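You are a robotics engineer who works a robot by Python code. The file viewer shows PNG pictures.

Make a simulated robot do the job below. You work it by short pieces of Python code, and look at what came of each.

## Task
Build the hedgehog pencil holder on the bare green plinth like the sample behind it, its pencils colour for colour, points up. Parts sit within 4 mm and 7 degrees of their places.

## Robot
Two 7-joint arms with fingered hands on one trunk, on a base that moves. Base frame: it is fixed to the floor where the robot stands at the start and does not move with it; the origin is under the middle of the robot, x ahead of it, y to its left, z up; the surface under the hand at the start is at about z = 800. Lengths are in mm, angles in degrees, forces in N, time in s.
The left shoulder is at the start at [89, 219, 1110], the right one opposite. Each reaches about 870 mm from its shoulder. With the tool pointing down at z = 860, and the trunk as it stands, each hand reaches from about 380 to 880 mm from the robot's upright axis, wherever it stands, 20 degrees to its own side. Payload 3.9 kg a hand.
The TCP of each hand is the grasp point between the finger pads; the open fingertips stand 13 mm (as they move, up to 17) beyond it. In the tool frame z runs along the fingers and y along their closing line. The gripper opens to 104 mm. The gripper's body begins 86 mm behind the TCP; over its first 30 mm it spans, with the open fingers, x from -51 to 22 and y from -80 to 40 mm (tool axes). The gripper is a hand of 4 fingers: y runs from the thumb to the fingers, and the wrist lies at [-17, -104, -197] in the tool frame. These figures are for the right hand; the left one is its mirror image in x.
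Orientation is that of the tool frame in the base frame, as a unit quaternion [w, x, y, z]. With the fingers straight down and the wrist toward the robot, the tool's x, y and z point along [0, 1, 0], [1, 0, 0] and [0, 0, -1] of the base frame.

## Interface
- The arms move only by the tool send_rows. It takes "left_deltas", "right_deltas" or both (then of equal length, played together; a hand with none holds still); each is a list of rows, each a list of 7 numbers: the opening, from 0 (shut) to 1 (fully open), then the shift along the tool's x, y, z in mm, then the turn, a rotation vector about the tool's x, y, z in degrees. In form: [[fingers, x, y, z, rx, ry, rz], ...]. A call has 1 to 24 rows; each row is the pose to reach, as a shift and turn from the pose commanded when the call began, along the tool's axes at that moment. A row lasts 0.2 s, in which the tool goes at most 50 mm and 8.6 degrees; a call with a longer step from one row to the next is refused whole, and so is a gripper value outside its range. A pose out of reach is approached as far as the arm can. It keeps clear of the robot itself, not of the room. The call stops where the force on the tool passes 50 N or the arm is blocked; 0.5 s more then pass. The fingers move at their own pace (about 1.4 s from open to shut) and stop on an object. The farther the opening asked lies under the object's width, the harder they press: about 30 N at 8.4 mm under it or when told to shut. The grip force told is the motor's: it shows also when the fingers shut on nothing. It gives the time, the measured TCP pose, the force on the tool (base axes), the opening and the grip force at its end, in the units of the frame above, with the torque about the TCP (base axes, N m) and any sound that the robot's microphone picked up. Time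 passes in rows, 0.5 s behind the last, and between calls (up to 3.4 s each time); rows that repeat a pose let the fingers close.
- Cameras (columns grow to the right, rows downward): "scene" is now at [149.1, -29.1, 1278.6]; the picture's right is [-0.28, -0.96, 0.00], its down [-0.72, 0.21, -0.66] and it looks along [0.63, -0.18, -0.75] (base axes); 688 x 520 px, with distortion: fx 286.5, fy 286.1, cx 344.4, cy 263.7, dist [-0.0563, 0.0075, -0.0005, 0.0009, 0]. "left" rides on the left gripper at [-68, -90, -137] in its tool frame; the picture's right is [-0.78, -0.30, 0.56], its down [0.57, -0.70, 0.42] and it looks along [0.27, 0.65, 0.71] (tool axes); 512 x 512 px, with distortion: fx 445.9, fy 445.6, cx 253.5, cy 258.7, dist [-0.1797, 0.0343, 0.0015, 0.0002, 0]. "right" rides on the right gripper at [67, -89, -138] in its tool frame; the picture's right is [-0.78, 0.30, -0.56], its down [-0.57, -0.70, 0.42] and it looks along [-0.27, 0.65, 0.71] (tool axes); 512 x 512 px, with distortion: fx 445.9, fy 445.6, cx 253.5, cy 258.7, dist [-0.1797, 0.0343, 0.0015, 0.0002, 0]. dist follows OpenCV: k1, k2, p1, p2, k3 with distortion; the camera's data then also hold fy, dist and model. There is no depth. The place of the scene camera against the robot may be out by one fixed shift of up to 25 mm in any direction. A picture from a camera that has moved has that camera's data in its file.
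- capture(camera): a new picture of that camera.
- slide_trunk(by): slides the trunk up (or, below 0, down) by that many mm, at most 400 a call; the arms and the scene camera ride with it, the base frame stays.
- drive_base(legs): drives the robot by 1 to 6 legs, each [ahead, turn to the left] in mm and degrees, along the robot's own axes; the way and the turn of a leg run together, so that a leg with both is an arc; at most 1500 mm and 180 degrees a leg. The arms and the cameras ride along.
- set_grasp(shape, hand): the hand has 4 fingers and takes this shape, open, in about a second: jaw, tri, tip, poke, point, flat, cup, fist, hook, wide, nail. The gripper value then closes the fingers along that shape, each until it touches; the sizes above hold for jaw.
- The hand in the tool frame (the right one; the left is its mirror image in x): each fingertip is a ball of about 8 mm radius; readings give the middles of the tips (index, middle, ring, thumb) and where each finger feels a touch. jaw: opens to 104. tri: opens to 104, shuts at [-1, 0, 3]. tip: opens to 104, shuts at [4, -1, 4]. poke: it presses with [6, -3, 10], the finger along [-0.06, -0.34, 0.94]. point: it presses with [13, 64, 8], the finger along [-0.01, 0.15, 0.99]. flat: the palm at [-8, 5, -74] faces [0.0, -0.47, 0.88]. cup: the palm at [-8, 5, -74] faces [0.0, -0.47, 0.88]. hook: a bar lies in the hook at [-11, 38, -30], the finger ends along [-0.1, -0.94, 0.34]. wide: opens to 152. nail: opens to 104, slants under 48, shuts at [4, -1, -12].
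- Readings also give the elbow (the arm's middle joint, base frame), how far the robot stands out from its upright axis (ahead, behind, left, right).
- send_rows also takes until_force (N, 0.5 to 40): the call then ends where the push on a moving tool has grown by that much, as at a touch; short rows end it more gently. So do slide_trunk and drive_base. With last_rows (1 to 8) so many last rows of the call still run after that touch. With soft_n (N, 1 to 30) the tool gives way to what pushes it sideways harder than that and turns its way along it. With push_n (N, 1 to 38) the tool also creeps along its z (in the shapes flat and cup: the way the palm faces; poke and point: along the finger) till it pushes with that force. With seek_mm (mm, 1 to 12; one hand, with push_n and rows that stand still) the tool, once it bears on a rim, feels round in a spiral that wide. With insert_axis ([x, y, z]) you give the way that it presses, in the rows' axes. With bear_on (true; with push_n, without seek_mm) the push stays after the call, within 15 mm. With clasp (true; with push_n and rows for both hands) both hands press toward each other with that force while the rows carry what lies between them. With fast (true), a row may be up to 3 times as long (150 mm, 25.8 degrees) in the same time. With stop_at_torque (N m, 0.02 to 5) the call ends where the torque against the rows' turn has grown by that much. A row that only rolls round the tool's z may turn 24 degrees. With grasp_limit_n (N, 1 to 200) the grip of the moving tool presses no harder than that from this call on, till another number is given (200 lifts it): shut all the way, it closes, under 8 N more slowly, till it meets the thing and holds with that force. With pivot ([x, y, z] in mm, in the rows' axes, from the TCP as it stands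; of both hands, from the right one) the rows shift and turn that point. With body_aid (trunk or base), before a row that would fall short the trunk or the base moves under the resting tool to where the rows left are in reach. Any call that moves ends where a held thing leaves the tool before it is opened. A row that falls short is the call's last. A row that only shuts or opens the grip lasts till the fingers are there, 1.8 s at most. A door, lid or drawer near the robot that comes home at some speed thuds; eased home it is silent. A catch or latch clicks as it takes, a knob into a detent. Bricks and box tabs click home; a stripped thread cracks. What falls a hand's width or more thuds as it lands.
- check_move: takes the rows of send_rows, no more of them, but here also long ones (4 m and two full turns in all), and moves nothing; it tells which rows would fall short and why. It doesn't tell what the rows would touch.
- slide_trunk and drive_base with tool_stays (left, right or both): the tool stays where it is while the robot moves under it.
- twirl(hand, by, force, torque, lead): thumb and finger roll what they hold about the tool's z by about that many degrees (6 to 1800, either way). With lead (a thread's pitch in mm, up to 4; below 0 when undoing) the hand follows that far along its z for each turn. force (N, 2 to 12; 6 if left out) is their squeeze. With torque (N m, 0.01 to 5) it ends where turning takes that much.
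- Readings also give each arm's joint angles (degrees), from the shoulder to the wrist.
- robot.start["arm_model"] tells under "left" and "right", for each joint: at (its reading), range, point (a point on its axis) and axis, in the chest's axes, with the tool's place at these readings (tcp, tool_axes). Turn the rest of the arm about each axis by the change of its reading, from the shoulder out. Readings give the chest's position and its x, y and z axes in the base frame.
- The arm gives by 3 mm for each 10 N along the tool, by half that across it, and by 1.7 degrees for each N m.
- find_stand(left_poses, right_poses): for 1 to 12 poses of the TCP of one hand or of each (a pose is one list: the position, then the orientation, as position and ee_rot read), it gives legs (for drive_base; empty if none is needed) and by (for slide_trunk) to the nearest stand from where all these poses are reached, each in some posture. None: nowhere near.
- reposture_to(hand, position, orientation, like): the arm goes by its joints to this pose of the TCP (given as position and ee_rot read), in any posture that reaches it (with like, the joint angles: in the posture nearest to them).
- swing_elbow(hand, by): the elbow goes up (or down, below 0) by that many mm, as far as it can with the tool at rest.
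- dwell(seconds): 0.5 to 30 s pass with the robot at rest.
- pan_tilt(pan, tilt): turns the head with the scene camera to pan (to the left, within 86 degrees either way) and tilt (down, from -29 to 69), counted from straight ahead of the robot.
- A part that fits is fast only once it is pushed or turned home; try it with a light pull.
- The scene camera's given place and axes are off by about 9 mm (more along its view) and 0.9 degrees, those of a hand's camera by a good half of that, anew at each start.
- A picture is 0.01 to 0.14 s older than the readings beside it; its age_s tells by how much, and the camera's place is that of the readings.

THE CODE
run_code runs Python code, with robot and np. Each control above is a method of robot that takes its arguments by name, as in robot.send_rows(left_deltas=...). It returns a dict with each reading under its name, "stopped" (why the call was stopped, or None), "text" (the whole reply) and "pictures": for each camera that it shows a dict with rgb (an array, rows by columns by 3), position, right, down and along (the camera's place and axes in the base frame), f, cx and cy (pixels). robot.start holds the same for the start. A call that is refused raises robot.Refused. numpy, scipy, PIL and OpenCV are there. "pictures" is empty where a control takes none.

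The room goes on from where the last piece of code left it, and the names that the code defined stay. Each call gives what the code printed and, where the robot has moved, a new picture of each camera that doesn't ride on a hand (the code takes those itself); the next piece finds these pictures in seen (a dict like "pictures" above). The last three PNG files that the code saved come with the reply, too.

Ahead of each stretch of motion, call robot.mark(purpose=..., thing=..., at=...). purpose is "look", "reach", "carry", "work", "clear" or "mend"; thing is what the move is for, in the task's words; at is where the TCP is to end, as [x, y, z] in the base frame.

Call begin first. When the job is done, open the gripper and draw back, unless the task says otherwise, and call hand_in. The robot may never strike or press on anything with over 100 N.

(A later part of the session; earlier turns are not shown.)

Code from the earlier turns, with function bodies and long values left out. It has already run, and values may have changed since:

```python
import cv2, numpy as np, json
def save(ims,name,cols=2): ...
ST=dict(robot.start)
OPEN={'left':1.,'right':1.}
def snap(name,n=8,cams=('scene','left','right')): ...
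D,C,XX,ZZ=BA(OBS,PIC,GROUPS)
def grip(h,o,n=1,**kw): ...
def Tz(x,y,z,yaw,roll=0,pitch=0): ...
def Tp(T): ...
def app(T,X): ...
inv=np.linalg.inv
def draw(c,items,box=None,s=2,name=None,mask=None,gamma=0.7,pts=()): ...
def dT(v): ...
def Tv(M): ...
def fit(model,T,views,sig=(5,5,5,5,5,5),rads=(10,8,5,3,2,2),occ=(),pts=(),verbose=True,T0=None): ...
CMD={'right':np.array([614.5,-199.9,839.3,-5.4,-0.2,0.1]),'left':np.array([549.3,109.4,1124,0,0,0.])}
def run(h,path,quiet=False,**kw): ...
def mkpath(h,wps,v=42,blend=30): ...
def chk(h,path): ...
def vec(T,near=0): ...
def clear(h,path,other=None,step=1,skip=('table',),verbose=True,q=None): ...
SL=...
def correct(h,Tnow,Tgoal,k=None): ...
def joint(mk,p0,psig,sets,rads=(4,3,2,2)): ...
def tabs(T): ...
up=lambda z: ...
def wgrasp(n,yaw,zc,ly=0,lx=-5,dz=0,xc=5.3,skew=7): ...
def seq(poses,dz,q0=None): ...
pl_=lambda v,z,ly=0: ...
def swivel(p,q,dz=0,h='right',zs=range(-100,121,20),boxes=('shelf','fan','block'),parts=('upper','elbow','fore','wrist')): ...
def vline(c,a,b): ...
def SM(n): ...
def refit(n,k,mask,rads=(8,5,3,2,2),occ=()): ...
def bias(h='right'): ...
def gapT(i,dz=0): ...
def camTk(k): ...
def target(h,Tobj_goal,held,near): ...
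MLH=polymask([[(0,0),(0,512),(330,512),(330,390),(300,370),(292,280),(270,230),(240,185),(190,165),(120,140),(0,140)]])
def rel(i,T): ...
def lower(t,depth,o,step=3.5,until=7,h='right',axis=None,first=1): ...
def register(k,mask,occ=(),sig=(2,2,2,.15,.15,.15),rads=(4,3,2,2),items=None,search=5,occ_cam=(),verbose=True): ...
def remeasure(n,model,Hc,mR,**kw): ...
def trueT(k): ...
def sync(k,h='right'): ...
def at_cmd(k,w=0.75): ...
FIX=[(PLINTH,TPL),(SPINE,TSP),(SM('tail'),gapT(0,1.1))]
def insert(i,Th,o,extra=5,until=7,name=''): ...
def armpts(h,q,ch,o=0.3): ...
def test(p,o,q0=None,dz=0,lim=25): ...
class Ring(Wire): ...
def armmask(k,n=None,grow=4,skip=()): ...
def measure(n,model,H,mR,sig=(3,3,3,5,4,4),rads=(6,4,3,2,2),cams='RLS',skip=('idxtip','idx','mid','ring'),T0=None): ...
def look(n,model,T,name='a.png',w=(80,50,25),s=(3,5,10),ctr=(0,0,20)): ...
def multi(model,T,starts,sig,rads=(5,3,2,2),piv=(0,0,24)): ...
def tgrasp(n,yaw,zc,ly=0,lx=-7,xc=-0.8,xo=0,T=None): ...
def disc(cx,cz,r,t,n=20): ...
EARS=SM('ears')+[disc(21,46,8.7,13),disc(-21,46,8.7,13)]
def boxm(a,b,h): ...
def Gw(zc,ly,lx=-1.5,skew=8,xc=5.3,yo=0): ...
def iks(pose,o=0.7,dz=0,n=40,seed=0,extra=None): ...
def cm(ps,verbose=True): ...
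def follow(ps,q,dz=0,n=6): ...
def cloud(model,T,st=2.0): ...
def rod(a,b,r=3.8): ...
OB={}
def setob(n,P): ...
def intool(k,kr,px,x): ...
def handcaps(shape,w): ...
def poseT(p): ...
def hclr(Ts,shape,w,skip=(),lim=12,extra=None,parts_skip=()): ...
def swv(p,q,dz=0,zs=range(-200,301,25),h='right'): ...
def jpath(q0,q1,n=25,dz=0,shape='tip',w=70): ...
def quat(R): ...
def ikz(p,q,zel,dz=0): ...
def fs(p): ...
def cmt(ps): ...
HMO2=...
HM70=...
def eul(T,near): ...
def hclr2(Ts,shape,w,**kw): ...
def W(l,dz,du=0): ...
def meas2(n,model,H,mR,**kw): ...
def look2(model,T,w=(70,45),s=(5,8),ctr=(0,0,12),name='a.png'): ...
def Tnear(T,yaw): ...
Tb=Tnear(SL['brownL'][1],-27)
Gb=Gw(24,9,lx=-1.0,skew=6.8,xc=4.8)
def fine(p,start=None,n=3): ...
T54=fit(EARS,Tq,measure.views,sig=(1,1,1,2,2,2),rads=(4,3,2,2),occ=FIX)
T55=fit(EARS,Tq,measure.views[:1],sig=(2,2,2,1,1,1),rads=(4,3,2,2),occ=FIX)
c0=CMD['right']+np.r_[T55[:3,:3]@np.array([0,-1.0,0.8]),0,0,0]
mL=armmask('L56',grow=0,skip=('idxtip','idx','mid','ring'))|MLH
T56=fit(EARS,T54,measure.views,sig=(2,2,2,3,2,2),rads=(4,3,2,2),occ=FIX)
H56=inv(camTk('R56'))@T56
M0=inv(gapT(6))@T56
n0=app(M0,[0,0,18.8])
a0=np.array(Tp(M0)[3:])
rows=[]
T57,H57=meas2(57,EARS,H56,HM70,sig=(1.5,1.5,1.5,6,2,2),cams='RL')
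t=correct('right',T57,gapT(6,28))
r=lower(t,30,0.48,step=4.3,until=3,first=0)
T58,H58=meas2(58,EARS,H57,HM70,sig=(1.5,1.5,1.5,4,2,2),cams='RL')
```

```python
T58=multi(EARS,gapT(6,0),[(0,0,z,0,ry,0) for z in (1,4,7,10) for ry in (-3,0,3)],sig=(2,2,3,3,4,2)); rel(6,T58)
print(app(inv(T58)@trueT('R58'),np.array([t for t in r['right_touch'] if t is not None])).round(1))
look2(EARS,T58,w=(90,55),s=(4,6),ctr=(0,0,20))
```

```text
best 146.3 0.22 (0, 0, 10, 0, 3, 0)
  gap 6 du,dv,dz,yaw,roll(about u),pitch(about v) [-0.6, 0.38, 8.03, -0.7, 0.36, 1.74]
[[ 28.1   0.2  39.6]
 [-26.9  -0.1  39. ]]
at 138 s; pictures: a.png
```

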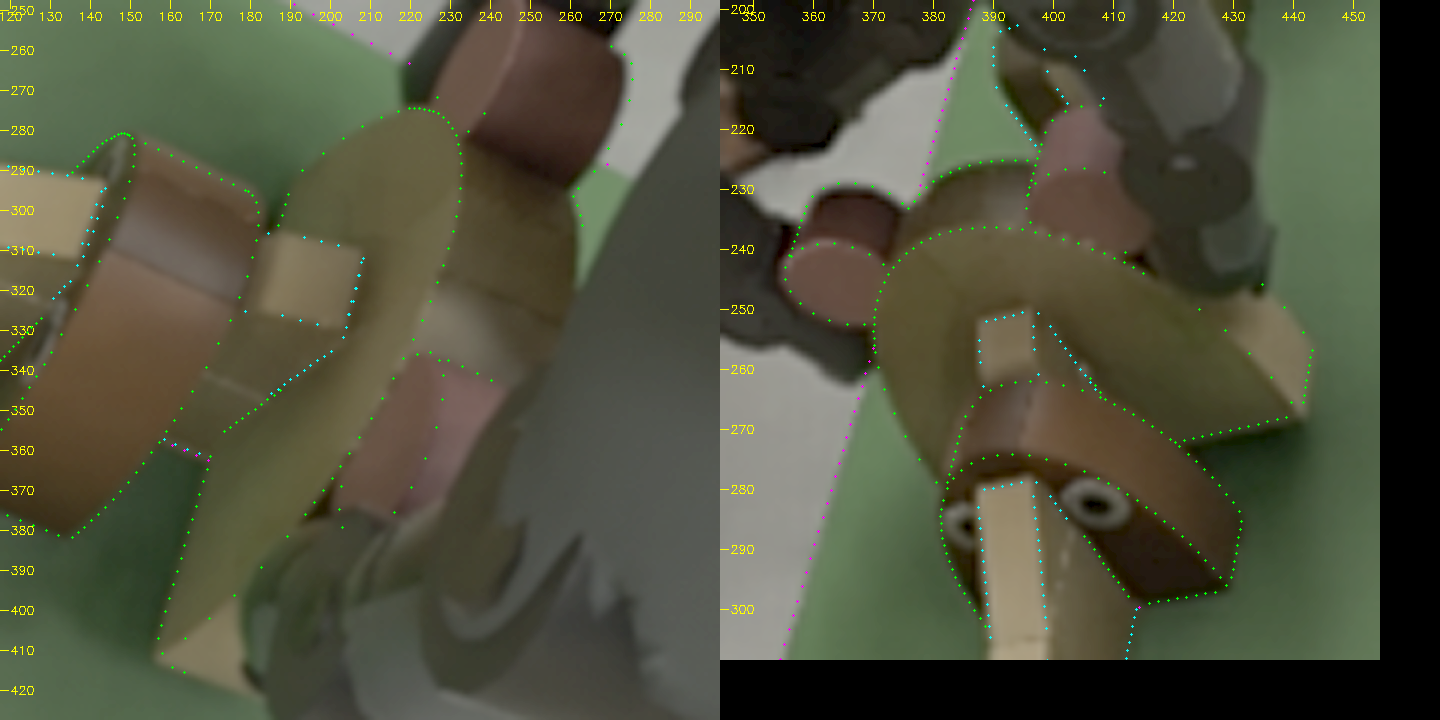

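```python
t=correct('right',T58,gapT(6,7.5))
r=lower(t,7.5,0.48,step=2.5,until=3,first=0)
H58=inv(camTk('R58'))@T58
T59,H59=meas2(59,EARS,H58,HM70,sig=(1.5,1.5,3,3,3,2),cams='RL'); rel(6,T59); print(Tv(inv(H58)@H59).round(2)); look2(EARS,T59,w=(90,55),s=(4,6),ctr=(0,0,20))
```

```text
t 139.0 stop: None | right [550.3, 72.49, 851.66, -28.46, -2.33, 2.41] F [-0.2, -1.2, 0.5] T [0.02, 0.01, -0.03] open 47.9 grip 0.6 {'right_touch': [[8.5, 23.8, 0.9], None, None, [1.5, -27.6, 4.5]]}
   err [2.42, 2.8, -0.5, -0.08, 0.2, 0.01]
reg R59 [2.63, 2.05, -1.39, 0.1, -0.03, 0.01] n 569 med 0.26
reg L59 [0.31, -0.72, -1.64, 0.09, 0.05, 0.0] n 583 med 0.15
fit [548.66, 76.14, 816.82, -19.73, 0.77, 0.61] n [94, 129] med px 0.21 sd [0.34, 0.23, 0.37, 0.27, 0.45, 0.3]
  gap 6 du,dv,dz,yaw,roll(about u),pitch(about v) [-0.54, 0.31, 1.84, 0.22, 0.77, 0.61]
[-0.5  0.2  1.1  0.7  0.7  0.4]
at 139 s; pictures: scene, a.png
```

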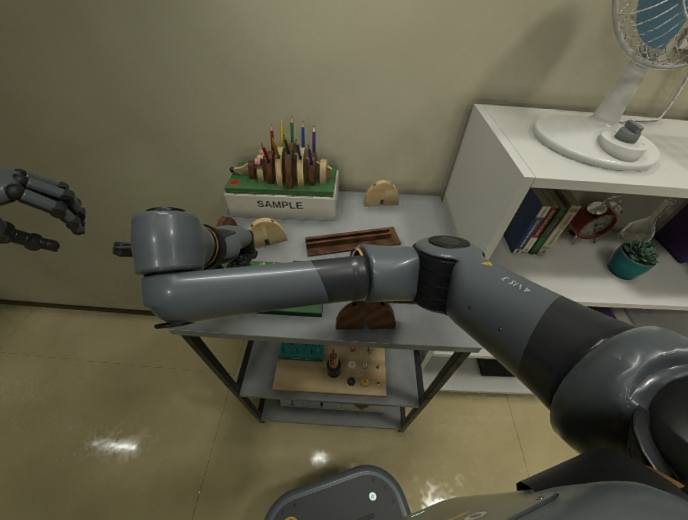

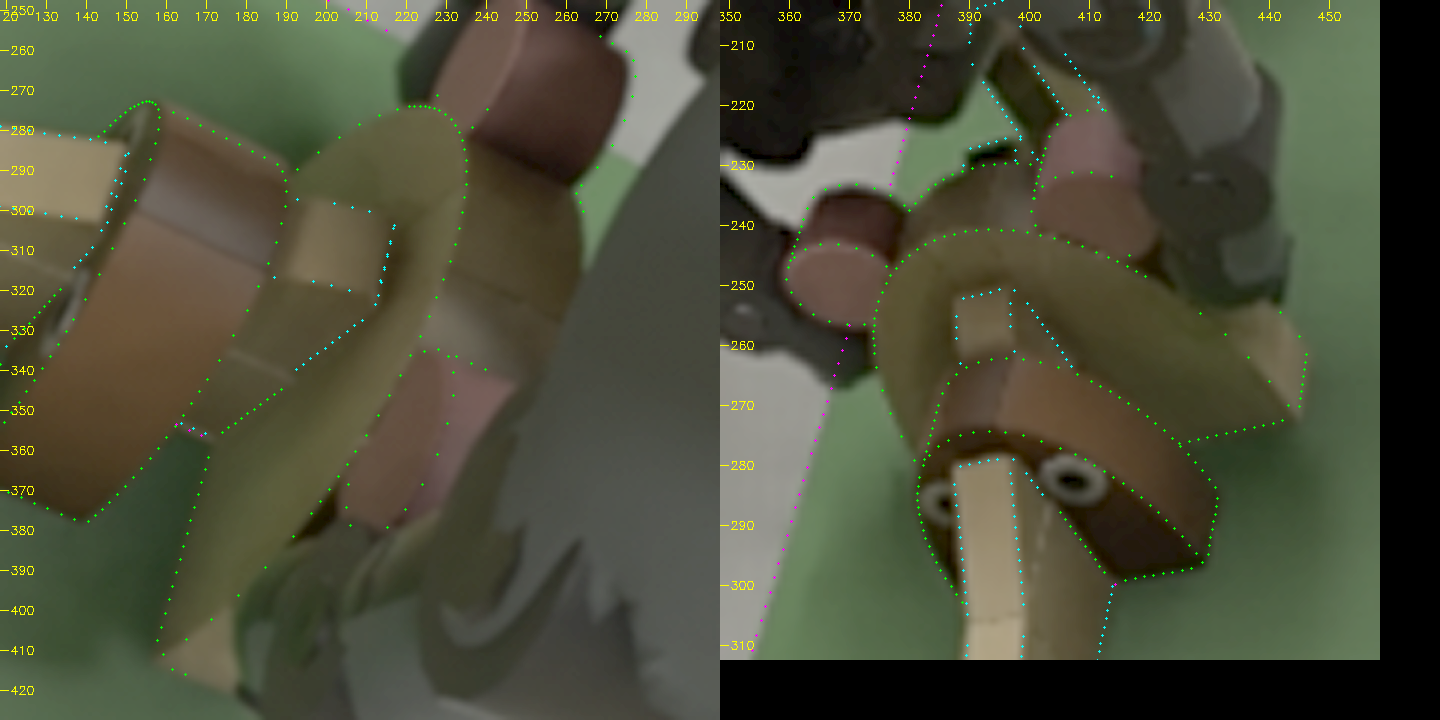

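```python
FIX.append((EARS,gapT(6,1.2))); setob('ears',cloud(EARS,gapT(6,1.2),1.5))
sync('R59'); c0=CMD['right'].copy()
Tb=fit(SM('brownL'),Tb,[(C['R53'],HM70|HMO2)],sig=(4,4,3,.1,.1,3),rads=(10,8,5,3,2)); Tb=Tnear(SL['brownL'][1],-27); gb=vec(Tb@Gb,-30)
OPEN['right']=0.84; p=mkpath('right',[np.r_[c0+[0,0,50,0,0,0],.84,28],np.r_[(c0+gb)/2+[0,0,66,0,0,0],.84],np.r_[gb+[0,0,42,0,0,0],.84]],blend=[15,40])
print(hclr2(fine(p),'tip',86,lim=14)); 
assert cm([x for x in p]+[gb])
robot.mark(purpose='clear',thing='ears slice',at=(c0[:3]+[0,0,50]).tolist())
r=grip('right',0.84); assert r['right_opening']>78
robot.mark(purpose='reach',thing='brown slice',at=gb[:3].tolist())
r=run('right',p); print(ST['right_joint angles'],ST['right_elbow'],ST['right_fingertips'])
snap(60); register('L60',armmask('L60',grow=2)|MLH,search=3); register('S60',armmask('S60',grow=3),search=0)
save([draw(C['L60'],FIX,(300,150,480,330),4,None,gamma=0.55),draw(C['R60'],[(SM('brownL'),Tb)],(80,190,320,470),3,None,gamma=0.55)],'a.png')
```

```text
sync [-0.1, 1.14, 1.0, -0.02, 0.14, 0.06]
fit [704.42, 90.42, 798.09, -28.04, 0.02, 0.0] n [153] med px 0.13 sd [0.3, 0.14, 0.63, 0.09, 0.1, 0.21]
{'ears:thumbtip': 11.6, 'ears:thumb': 12.8, 'ears:mid': 12.9}
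    every row is in reach
t 140.3 stop: None | right [550.4, 72.73, 851.4, -28.47, -2.34, 2.39] F [0.7, 0.1, 0.3] T [0.01, 0.01, -0.01] open 87.0 grip 0.1 {'right_mean force': [-0.17, 0.11, 0.3]}
[[10.8, 50.6, 4.1], [-11.0, -4.4, -46.1], [-30.0, -6.8, -54.4], [-0.7, -51.1, 3.0]]
t 142.1 stop: None | right [700.29, 88.79, 865.8, -34.27, 0.14, 8.93] F [0.9, 0.4, 0.1] T [0.0, 0.03, -0.03] open 87.1 grip 0.1 {}
   err [1.68, 3.65, -2.24, 0.09, 0.06, -0.11]
[75.2, 6.5, -63.4, 58.2, 31.7, -87.5, 100.3] [363.2, -159.5, 1030.5] [[10.8, 50.6, 4.1], [-11.0, -4.4, -46.1], [-30.0, -6.8, -54.4], [-0.7, -51.1, 3.0]]
reg L60 [0.74, -0.35, -0.68, 0.1, 0.04, 0.02] n 1121 med 0.16
reg S60 [0.27, -0.67, -0.9, 0.02, -0.02, -0.01] n 1384 med 0.09
at 142 s; pictures: scene, a.png
```

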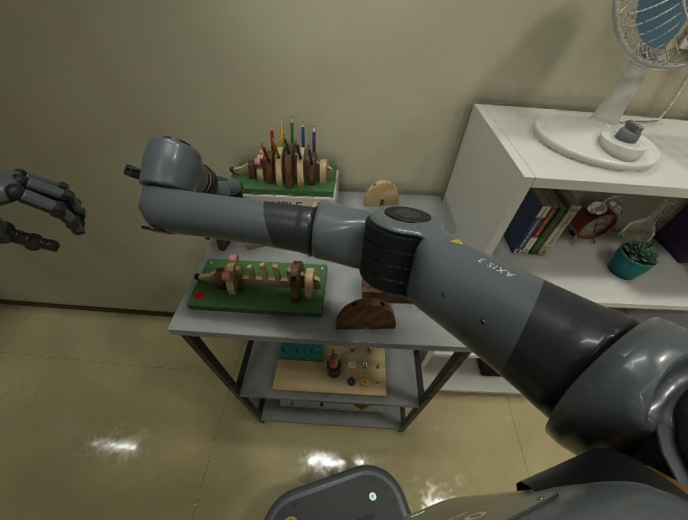

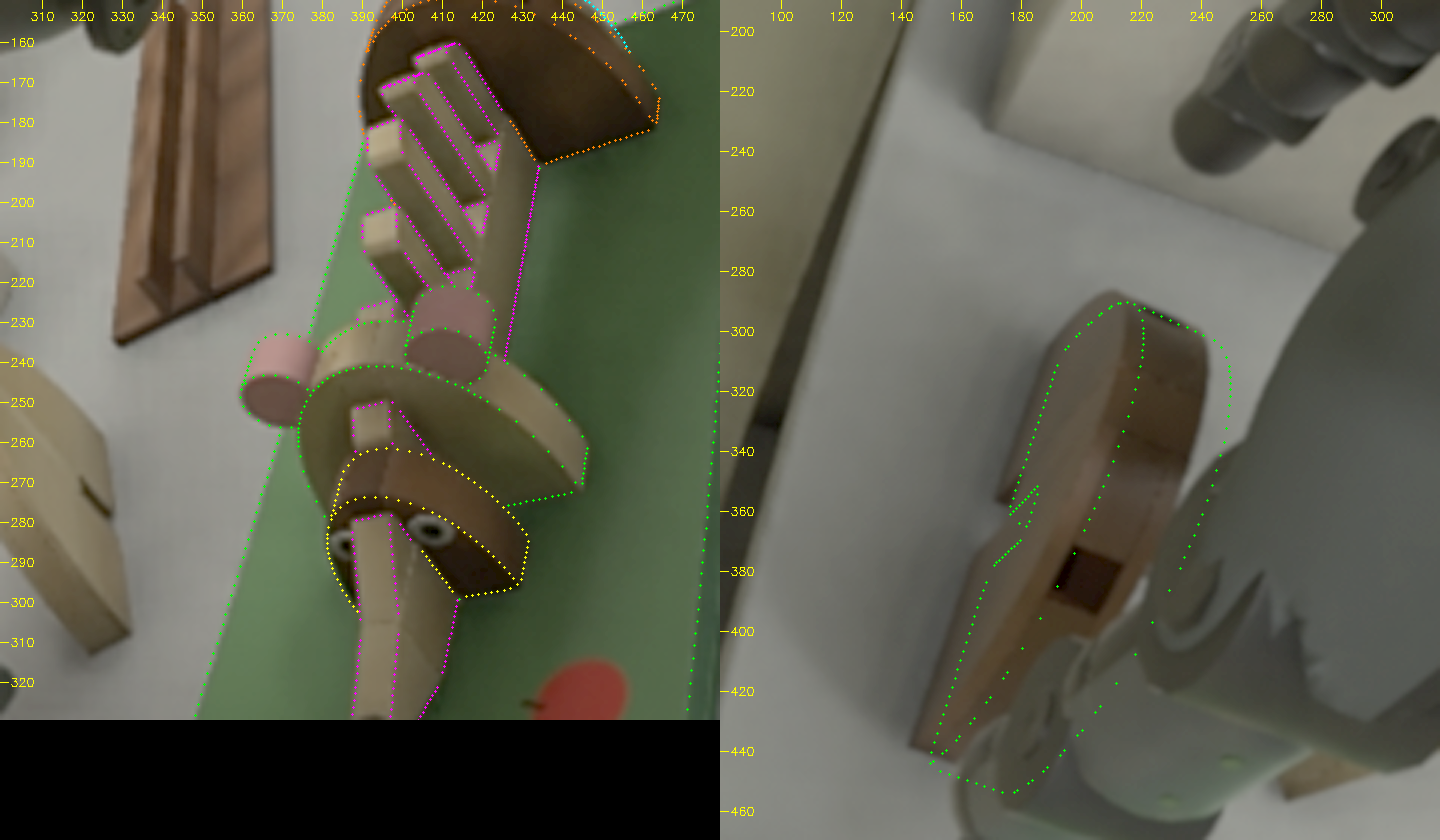

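```python
HM85=HM70|HMO2
def refitR(n,model,T,mask=None,rads=(12,9,6,4,3,2,2),sig=(4,4,3,.1,.1,3),occ=()):
    best=None
    for s in [(0,0),(3,0),(-3,0),(0,3),(0,-3),(3,3),(-3,-3),(3,-3),(-3,3)]:
        Tn=fit(model,T@dT(np.r_[s,0,0,0,0.]),[(C['R%s'%n],HM85 if mask is None else mask)],sig=sig,rads=rads[2:],occ=occ,verbose=False,T0=T)
        if best is None or fit.score>best[0]: best=(fit.score,Tn,fit.med)
    print('fit',Tp(best[1]),'was',Tp(T)[:4],'score %.0f med %.2f'%(best[0],best[2])); return best[1]
def tipsin(n,T,key='right_fingertips'):
    t=np.array([x for x in ST[key] if x is not None]); o=app(inv(T)@trueT('R%s'%n),t).round(1); print('  ',key,o.tolist()); return o
T60=refitR(60,SM('brownL'),Tb); sync('R60'); SLV={'brownL60':T60,'brownL53':refitR(53,SM('brownL'),Tb)}
gb=vec(T60@Gb,-30); print(gb)
r=run('right',mkpath('right',[np.r_[gb+[0,0,22,0,0,0],.82,22],np.r_[gb,.80,13]],blend=10),until_force=3)
snap(61,cams=('right',)); T61=refitR(61,SM('brownL'),T60,mask=HM70); o=tipsin(61,T61)
draw(C['R61'],[(SM('brownL'),T61)],(130,190,330,470),3,'a.png',gamma=0.55)
```

```text
fit [703.94, 91.74, 797.99, -28.16, 0.03, 0.0] was [700.66, 89.9, 799.83, -27.47] score 102 med 0.15
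sync [1.68, 3.65, -2.24, 0.09, 0.06, -0.11]
fit [704.42, 90.42, 798.09, -28.03, 0.02, 0.0] was [700.66, 89.9, 799.83, -27.47] score 111 med 0.13
[701.8  87.  824.2 -35.    0.1   9.1]
t 144.2 stop: None | right [703.5, 84.57, 824.68, -34.73, -0.06, 8.97] F [0.4, 0.1, -1.0] T [0.03, 0.0, -0.01] open 85.7 grip 0.0 {}
   err [1.67, -2.42, 0.48, 0.32, -0.15, -0.11]
fit [703.88, 91.37, 799.94, -28.09, 0.04, 0.0] was [703.94, 91.74, 797.99, -28.16] score 75 med 0.12
   right_fingertips [[52.2, 0.3, 21.5], [-3.6, -23.5, 68.6], [-8.4, -43.2, 73.8], [-46.5, -0.2, 22.2]]
at 144 s; pictures: scene, a.png
```

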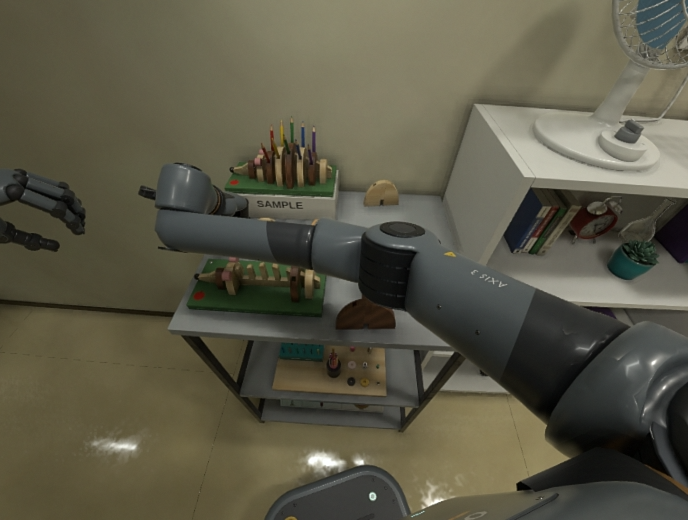

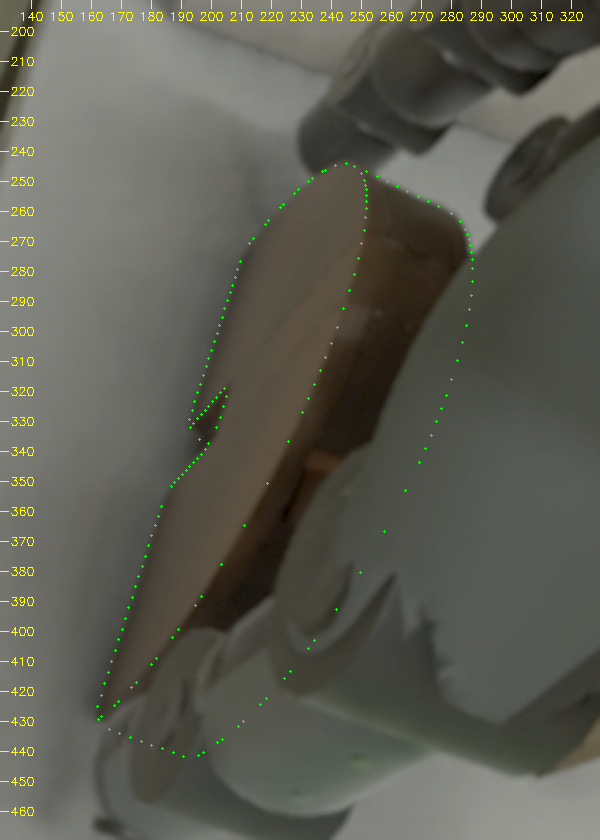

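```python
def closew(n,name,T,o,zc,ocl,F=12,x0=-0.3):
    m=(o[0]+o[3])/2; d=np.array([x0,0,zc])-m; print('shift',d.round(1))
    c0=CMD['right']+np.r_[T[:3,:3]@d,0,0,0]
    r=run('right',[np.r_[c0,OPEN['right']-0.03],np.r_[c0,ocl],np.r_[c0,ocl]],grasp_limit_n=F)
    snap(n,cams=('right',)); Tn=fit(SM(name),T,[(C['R%s'%n],HM70)],sig=(3,3,2,3,3,3),rads=(8,6,4,3,2,2)); tipsin(n,Tn,'right_touch')
    draw(C['R%s'%n],[(SM(name),Tn)],(130,170,330,470),3,'a.png',gamma=0.55)
    return Tn,inv(camTk('R%s'%n))@Tn,inv(trueT('R%s'%n))@Tn
T62,H62,HELD=closew(62,'brownL',T61,o,24.5,0.55)
OB.pop('brownL'); bc=cloud(SM('brownL'),np.eye(4),5)
t=target('right',gapT(5,62),HELD,-28); print(t); c0=CMD['right']
p=mkpath('right',[np.r_[c0+[0,0,62,0,0,0],.55,30],np.r_[(c0[:2]+t[:2])/2,t[2]+16,(c0[3:]+t[3:])/2,.55],np.r_[t+[0,0,14,0,0,0],.55],np.r_[t,.55,15]],blend=[30,40,12],v=36)
print(len(p),hclr2(fine(p),'tip',70,lim=20,extra=app(HELD,bc[::4]))); _=clear('right',p); chk('right',p)
for z in (15,12,9): print(z,hclr2([gapT(5,z)@inv(HELD)],'tip',76,lim=10))
```

```text
shift [-3.2 -0.   2.6]
t 145.9 stop: None | right [699.99, 85.9, 827.27, -34.71, -0.03, 9.05] F [0.5, -1.4, 1.2] T [-0.02, 0.01, -0.05] open 70.7 grip 11.9 {'right_mean force': [-0.03, -0.28, 0.26], 'right_touch': [[10.8, 35.7, 4.7], None, None, [-0.1, -36.9, 4.7]]}
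   err [0.96, -2.53, 0.42, 0.33, -0.12, -0.03]
fit [702.28, 91.13, 798.91, -27.27, 0.22, 0.29] n [90] med px 0.10 sd [0.85, 0.26, 1.2, 0.23, 1.1, 0.25]
   right_touch [[37.1, 1.1, 25.6], [-36.3, -0.2, 23.5]]
[538.8  46.8 905.4 -27.3  -0.3   8.9]
9 {'lightL:ring': 18.7, 'ears:held': 13.5, 'spine:held': 9.2, 'table:thumbtip': 20.0}
right ik err 0.0 q [ 97.4  39.7 -91.9 116.4  59.7 -86.4 131.6] elbow [ 366.5 -285.3 1172.8] {'sbox': (26, 'idx', 0), 'shog': (41, 'idx', 1), 'tab2': (27, 'thumbtip', 0), 'arm': (69, 'cam', 'idx', 3)}
9 rows: every row is in reach
15 {'spine:ring': 4.5, 'spine:mid': 6.8}
12 {'spine:ring': 1.5, 'spine:mid': 4.0}
9 {'spine:ring': -1.5, 'spine:mid': 1.2}
at 146 s; pictures: scene, a.png
```

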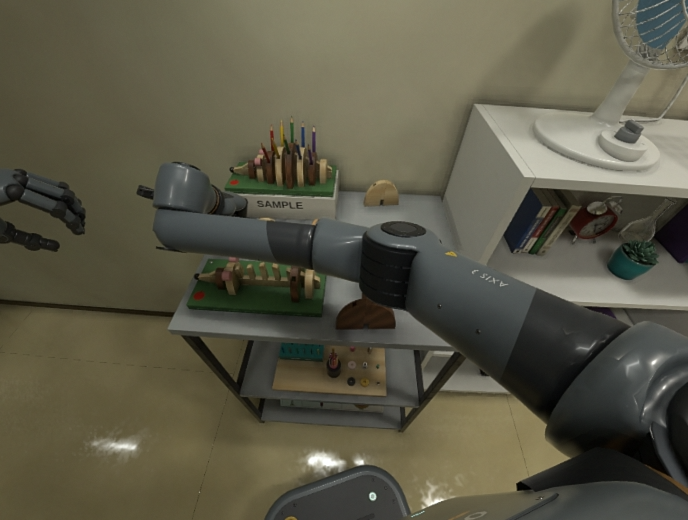

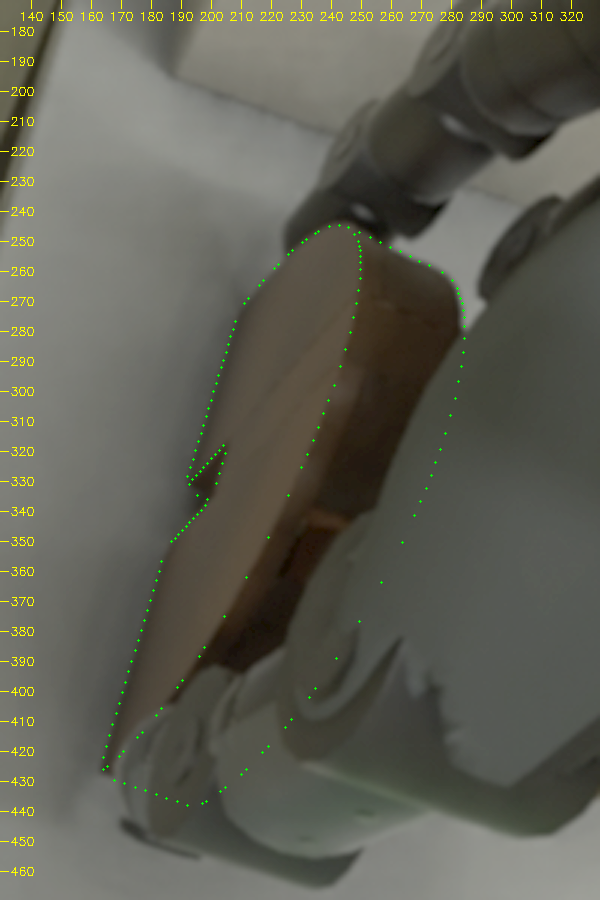

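```python
robot.mark(purpose='carry',thing='brown slice',at=t[:3].tolist())
r=run('right',p); print(ST['right_joint angles'],ST['right_elbow']); assert not r['stopped']
BR=SM('brownL')
T63,H63=meas2(63,BR,H62,HM70,sig=(2,2,2,4,2,2),cams='RL'); rel(5,T63); print(Tv(inv(H62)@H63).round(2)); look2(BR,T63,w=(110,60),s=(3,6),ctr=(0,0,20))
```

```text
t 148.2 stop: None | right [540.33, 44.35, 903.83, -27.38, -0.72, 8.95] F [-1.0, -0.2, -0.4] T [-0.02, 0.01, 0.03] open 70.7 grip 12.0 {'right_touch': [[10.1, 34.6, 4.7], None, None, [-0.5, -37.0, 5.3]]}
   err [1.51, -2.43, -1.54, -0.03, -0.38, 0.08]
[59.6, 24.2, -59.9, 111.3, 27.0, -111.4, 106.7] [346.7, -269.9, 979.5]
reg R63 [2.56, 1.48, -2.76, 0.02, -0.0, 0.01] n 691 med 0.32
reg L63 [0.57, -0.22, -1.28, 0.11, 0.02, -0.02] n 870 med 0.17
fit [539.35, 48.41, 877.32, -20.14, 0.09, -0.41] n [89, 156] med px 0.19 sd [0.28, 0.11, 0.27, 0.22, 0.64, 0.22]
  gap 5 du,dv,dz,yaw,roll(about u),pitch(about v) [0.17, -3.88, 62.34, -0.19, 0.09, -0.41]
[ 0.1  0.  -0.6  0.  -0.  -0.1]
at 148 s; pictures: scene, a.png
```

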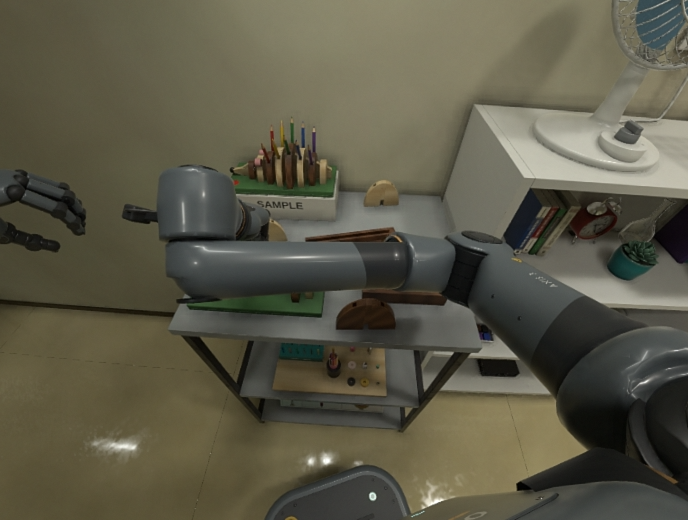

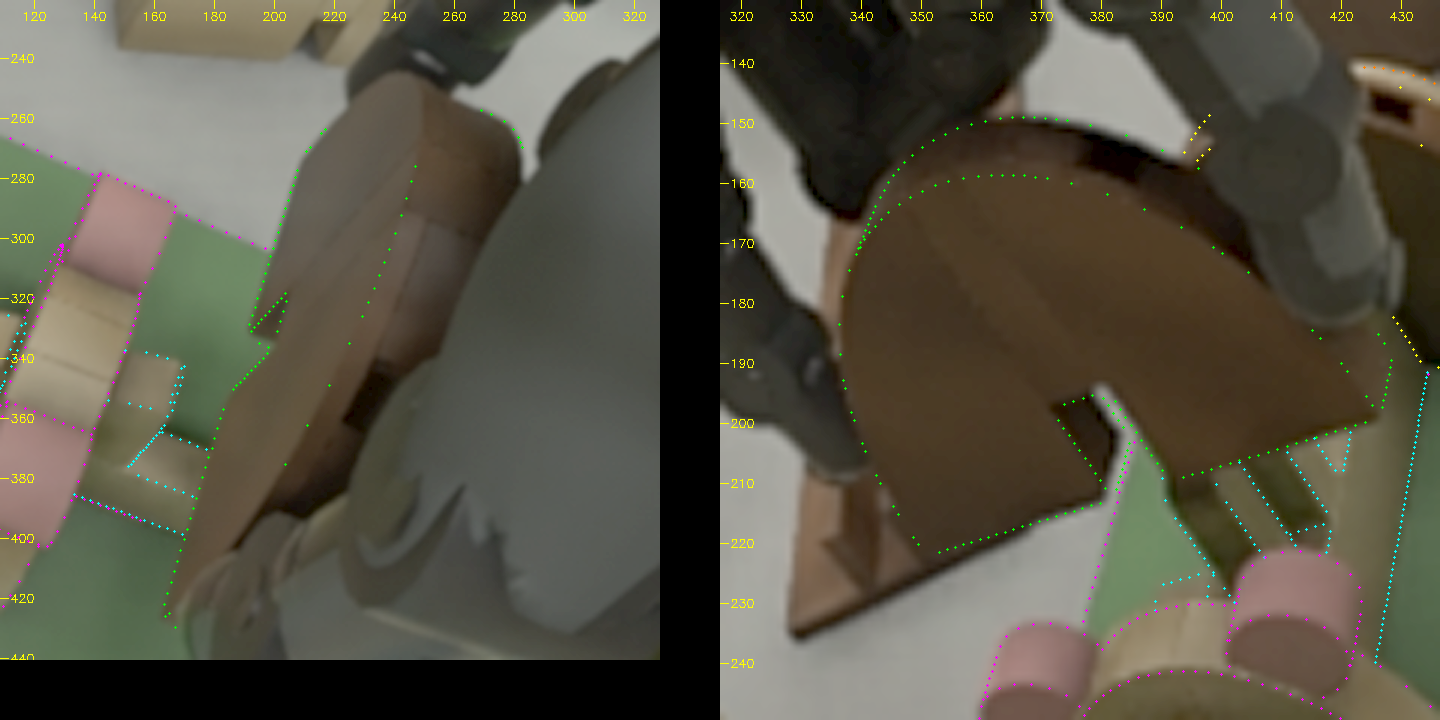

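```python
def insert2(i,T,o,z1,z2,name,until=3):
    t=correct('right',T,gapT(i,z1)); c0=CMD['right']
    robot.mark(purpose='work',thing=name,at=(t[:3]-[0,0,z1-z2]).tolist())
    n=int(np.ceil((z1-z2)/4.8)); rows=[np.r_[c0+(t-c0)*np.array([.85,.85,.45,.85,.85,.85]),o],np.r_[t,o]]+[np.r_[t-[0,0,(z1-z2)*s,0,0,0],o] for s in np.linspace(0,1,n+1)[1:]]
    return run('right',rows,until_force=until)
r=insert2(5,T63,0.55,57,11,'brown slice')
T64,H64=meas2(64,BR,H63,HM70,sig=(1.5,1.5,2,3,2,2),cams='RL'); rel(5,T64); print(Tv(inv(H63)@H64).round(2)); look2(BR,T64,w=(110,60),s=(3,6),ctr=(0,0,25))
```

```text
t 151.0 stop: None | right [541.92, 47.52, 852.83, -27.01, -0.08, 8.92] F [0.2, -0.3, 0.0] T [-0.03, -0.01, 0.05] open 70.7 grip 12.0 {'right_touch': [[9.4, 35.1, 4.7], None, None, [0.6, -37.3, 5.7]]}
   err [1.73, -2.93, -1.19, 0.21, -0.13, 0.19]
reg R64 [1.57, 2.06, -2.9, 0.11, 0.03, -0.1] n 644 med 0.33
reg L64 [0.63, -0.36, -0.94, 0.1, 0.04, -0.0] n 730 med 0.19
fit [540.71, 52.75, 825.6, -20.0, 0.22, -0.02] n [50, 75] med px 0.22 sd [0.47, 0.21, 0.43, 0.27, 0.97, 0.33]
  gap 5 du,dv,dz,yaw,roll(about u),pitch(about v) [-0.03, 0.67, 10.61, -0.05, 0.22, -0.02]
[ 0.1  0.4 -0.3  0.2 -0.2 -0.4]
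at 151 s; pictures: scene, a.png
```

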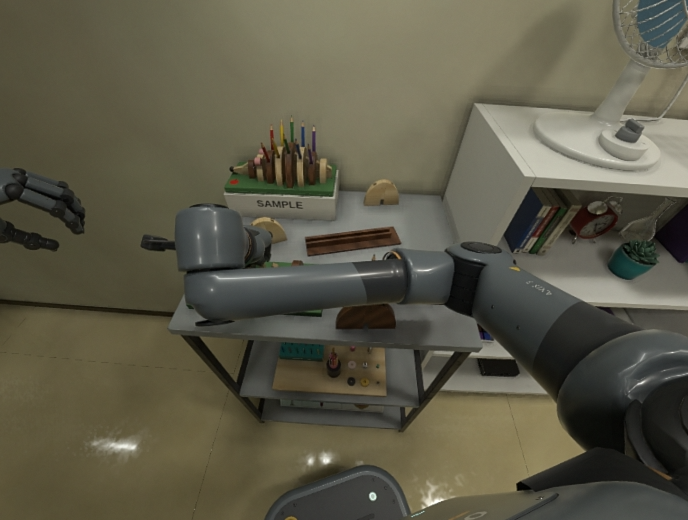

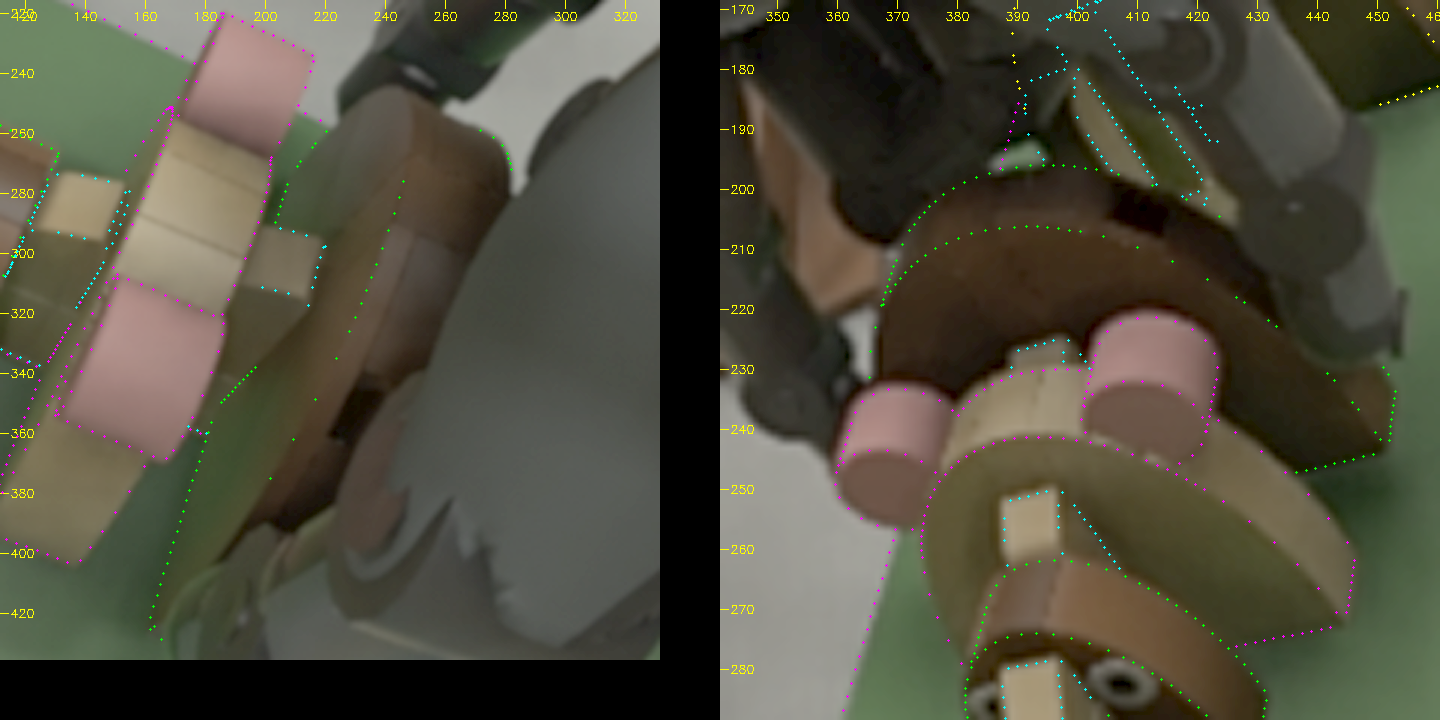

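```python
robot.mark(purpose='clear',thing='brown slice',at=CMD['right'][:3].tolist())
r=grip('right',0.82)
snap(65,cams=('left','right')); mL=armmask('L65',grow=1)|MLH
register('R65',HM85,occ=[(BR,gapT(5,1.2))]); register('L65',mL,occ=[(BR,gapT(5,1.2))],search=3); measure.views=[(C['R65'],HM85),(C['L65'],mL)]
T65=multi(BR,gapT(5,0),[(0,0,z,0,0,0) for z in (1,5,10)],sig=(1,1,4,2,2,2)); rel(5,T65); look2(BR,T65,w=(110,60),s=(3,6),ctr=(0,0,25))
GL=Gw(28,8,lx=-0.9,skew=6.3,xc=5.0); GL[0,3]+=0.3
for yw in (95,-85):
    TL_=Tnear(SL['lightL'][1],yw); gl=vec(TL_@GL,yw); print(gl,hclr2([up(z)@TL_@GL for z in (0,15,30,50)],'tip',98,lim=20)); iks(gl,n=14)
    c0=CMD['right']; cm([c0+[0,0,70,0,0,0],(c0+gl)/2+[0,0,90,0,0,0],gl+[0,0,70,0,0,0],gl]); print(fs(gl))
```

```text
t 152.5 stop: None | right [541.68, 49.0, 855.62, -26.99, -0.28, 8.85] F [-1.2, 0.0, 4.1] T [-0.15, 0.01, -0.03] open 86.7 grip 0.0 {'right_mean force': [0.01, -0.16, 0.79], 'right_touch': [None, None, [-31.5, 11.5, -27.9], None]}
[[11.5, 49.2, 4.9], [-10.9, -3.3, -46.1], [-30.6, -7.3, -55.3], [0.0, -51.2, 2.4]]
reg R65 [2.24, 3.38, -1.59, 0.07, 0.09, -0.03] n 602 med 0.46
reg L65 [0.97, -0.26, -0.99, 0.16, 0.05, 0.02] n 778 med 0.27
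best 105.7 0.15 (0, 0, 1, 0, 0, 0)
  gap 5 du,dv,dz,yaw,roll(about u),pitch(about v) [-0.05, 0.15, 1.57, -0.33, -0.07, -0.65]
[665.7   4.9 830.1  88.4  -0.    8.1] {'lightL:idxtip': 5.7, 'lightL:thumbtip': 4.6, 'lightL:thumb': 8.1, 'lightL:mid': 4.2, 'lightL:idx': 11.2, 'shog:flange': 3.4, 'shog:palm': 17.6, 'spen:flange': -11.5, 'table:thumbtip': 18.8}
     [  85.   15. -120.   16.   -6.   75.   95.] elb [ 376. -197. 1066.] wrist [ 707. -101. 1022.]
     [  77.    6.   20.    7. -147.   85.   96.] elb [ 375. -188. 1063.] wrist [ 706. -101. 1022.]
     [ 74.  17. -47.  40.  96. -80. -57.] elb [ 373. -213. 1049.] wrist [ 707. -101. 1022.]
     [  95.    5. -140.   12. -164.  -77.  -77.] elb [ 370. -143. 1095.] wrist [ 706. -101. 1022.]
    every row is in reach
legs: [[0.0, 45.0], [106.1, 0.0], [0.0, -30.0]] by: 0.0
[655.    4.6 830.1 -91.6  -0.    8. ] {'lightL:idxtip': 5.7, 'lightL:thumbtip': 4.6, 'lightL:thumb': 8.1, 'lightL:mid': 4.2, 'lightL:idx': 11.2, 'table:thumbtip': 18.8}
     [ 68. -18.  10.  43. 133. 112. -73.] elb [ 322.  -84. 1000.] wrist [ 614.  110. 1022.]
     [  94.   -0.  -97.   20. -101.   98.  -50.] elb [ 357. -103. 1099.] wrist [ 614.  110. 1022.]
     [  96.    5. -103.   49.   88.  -98.  155.] elb [ 366. -124. 1112.] wrist [ 614.  110. 1022.]
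    every row is in reach
legs: [[0.0, 63.4], [167.7, 0.0], [0.0, -63.4]] by: 0.0
at 153 s; pictures: scene, a.png
```

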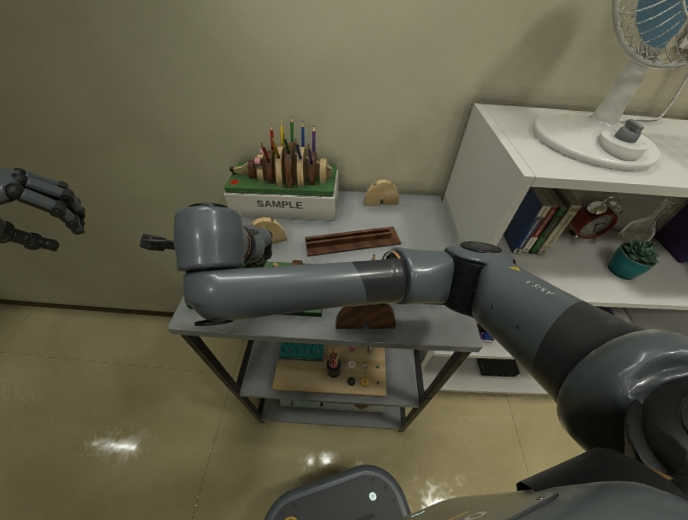

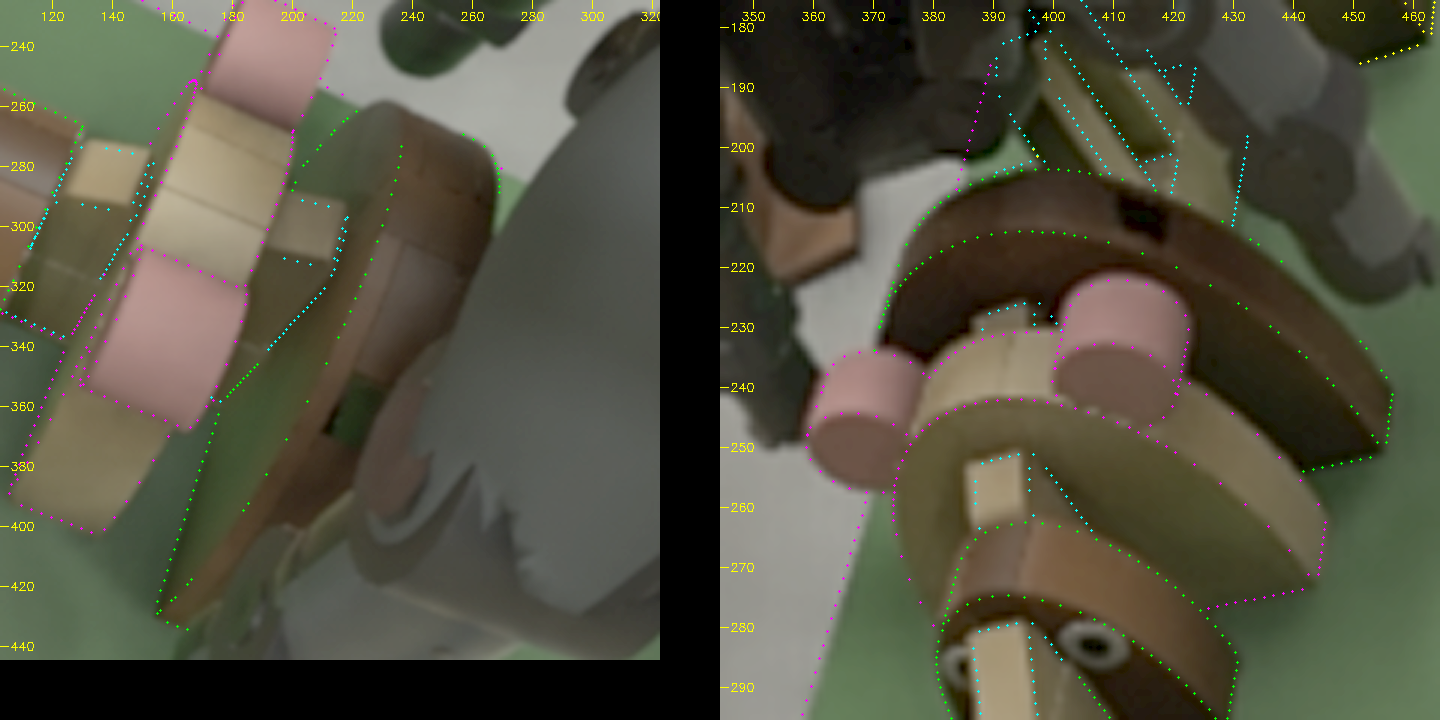

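```python
FIX.append((BR,gapT(5,1.2))); setob('brownL',cloud(BR,gapT(5,1.2)))
LI=SM('lightL'); TL_=Tnear(SL['lightL'][1],-85); gl=vec(TL_@GL,-90); c0=CMD['right'].copy()
p=mkpath('right',[np.r_[c0+[0,0,55,0,0,0],.86,30],np.r_[(c0+gl)/2+[0,0,72,0,0,0],.97],np.r_[gl+[0,0,52,0,0,0],.97]],blend=[15,50])
print(len(p),hclr2(fine(p),'tip',92,lim=20)); _=clear('right',np.vstack([p,np.r_[gl,1]]))
assert cm([x for x in p]+[gl])
robot.mark(purpose='reach',thing='light slice',at=gl[:3].tolist())
r=run('right',p); print(ST['right_joint angles'],ST['right_elbow'],ST['right_fingertips'])
snap(66); T66=refitR(66,LI,TL_); SLV['lightL66']=T66
draw(C['R66'],[(LI,T66)],None,2,'a.png',gamma=0.55)
```

```text
12 {'spine:ring': 5.3, 'spine:mid': 6.3, 'ears:thumbtip': 18.5, 'ears:thumb': 19.8, 'brownL:idxtip': 15.4, 'brownL:thumbtip': 13.1, 'brownL:thumb': 18.9, 'brownL:mid': 5.0}
right ik err 0.0 q [  99.2    4.5 -107.8   49.4   94.8  -95.8  154.6] elbow [ 363.7 -118.4 1120.5] {'shelf': (65, 'upper', 1), 'sbox': (57, 'idxtip', 12), 'shog': (69, 'idxtip', 11), 'tab2': (17, 'thumbtip', 12)}
    every row is in reach
t 155.3 stop: None | right [652.64, 2.37, 882.4, -91.53, -0.1, 8.52] F [0.3, 0.2, 0.7] T [0.0, 0.01, -0.03] open 91.9 grip 0.1 {}
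   err [-2.4, -2.32, 0.42, 0.08, -0.1, 0.51]
[88.3, 8.5, -78.4, 52.9, 65.2, -112.7, 151.7] [374.5, -150.2, 1088.3] [[11.8, 57.0, 2.1], [-10.9, -3.3, -46.1], [-29.9, -6.9, -54.3], [0.0, -57.9, 2.2]]
fit [660.32, 2.87, 796.61, -85.37, -0.01, -0.0] was [660.38, 4.71, 799.8, -85.22] score 105 med 0.11
at 157 s; pictures: scene, a.png
```

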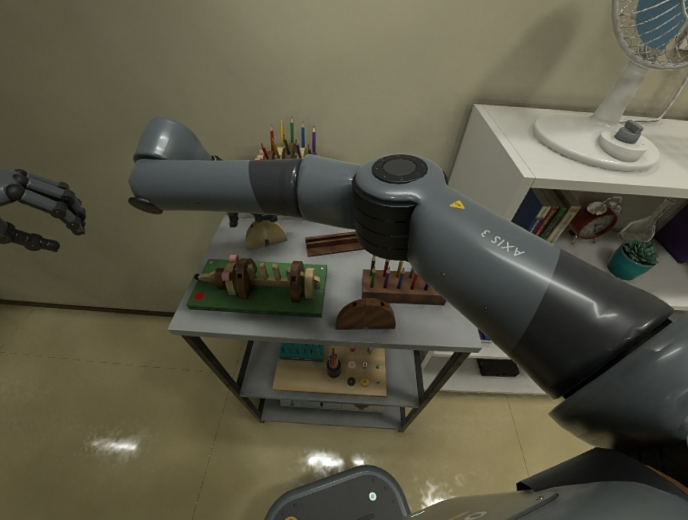

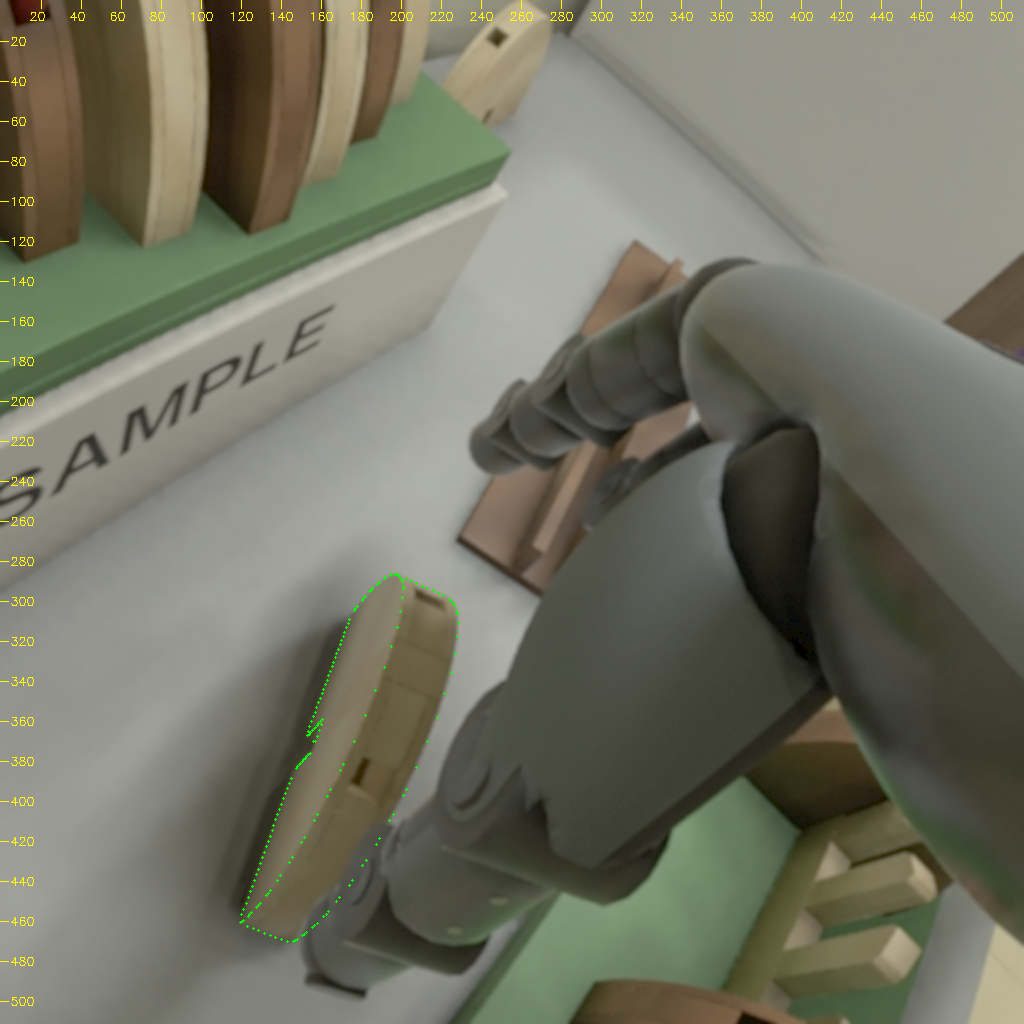

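```python
sync('R66'); gl=vec(T66@up(1.0)@GL,-90); print(gl)
r=run('right',mkpath('right',[np.r_[gl+[0,0,22,0,0,0],.97,24],np.r_[gl,.97,13]],blend=10),until_force=3); print(ST['right_joint angles'])
snap(67,cams=('right','scene')); T67=refitR(67,LI,T66,mask=HM85); o=tipsin(67,T67)
save([draw(C['R67'],[(LI,T67)],(130,170,330,490),3,None,gamma=0.55),draw(C['S67'],[(LI,TL_)],(220,180,310,270),8,None,gamma=0.6)],'a.png')
```

```text
sync [-2.5, -2.49, 0.33, 0.15, -0.1, 0.51]
[655.    2.7 827.9 -91.7  -0.    8. ]
t 161.8 stop: None | right [656.76, 3.2, 827.21, -91.95, 0.12, 7.97] F [-0.3, 0.0, 0.4] T [0.01, -0.01, -0.02] open 91.9 grip 0.1 {}
   err [1.79, 0.38, -0.58, -0.22, 0.13, -0.06]
[84.2, 3.5, -80.8, 45.4, 62.9, -107.5, 150.8]
fit [662.98, 3.72, 798.58, -85.31, 0.03, -0.01] was [660.32, 2.87, 796.61, -85.37] score 79 med 0.12
   right_fingertips [[58.1, -0.9, 28.2], [-5.1, -22.9, 72.9], [-10.9, -42.3, 78.4], [-57.4, 0.8, 26.7]]
at 163 s; pictures: scene, a.png
```

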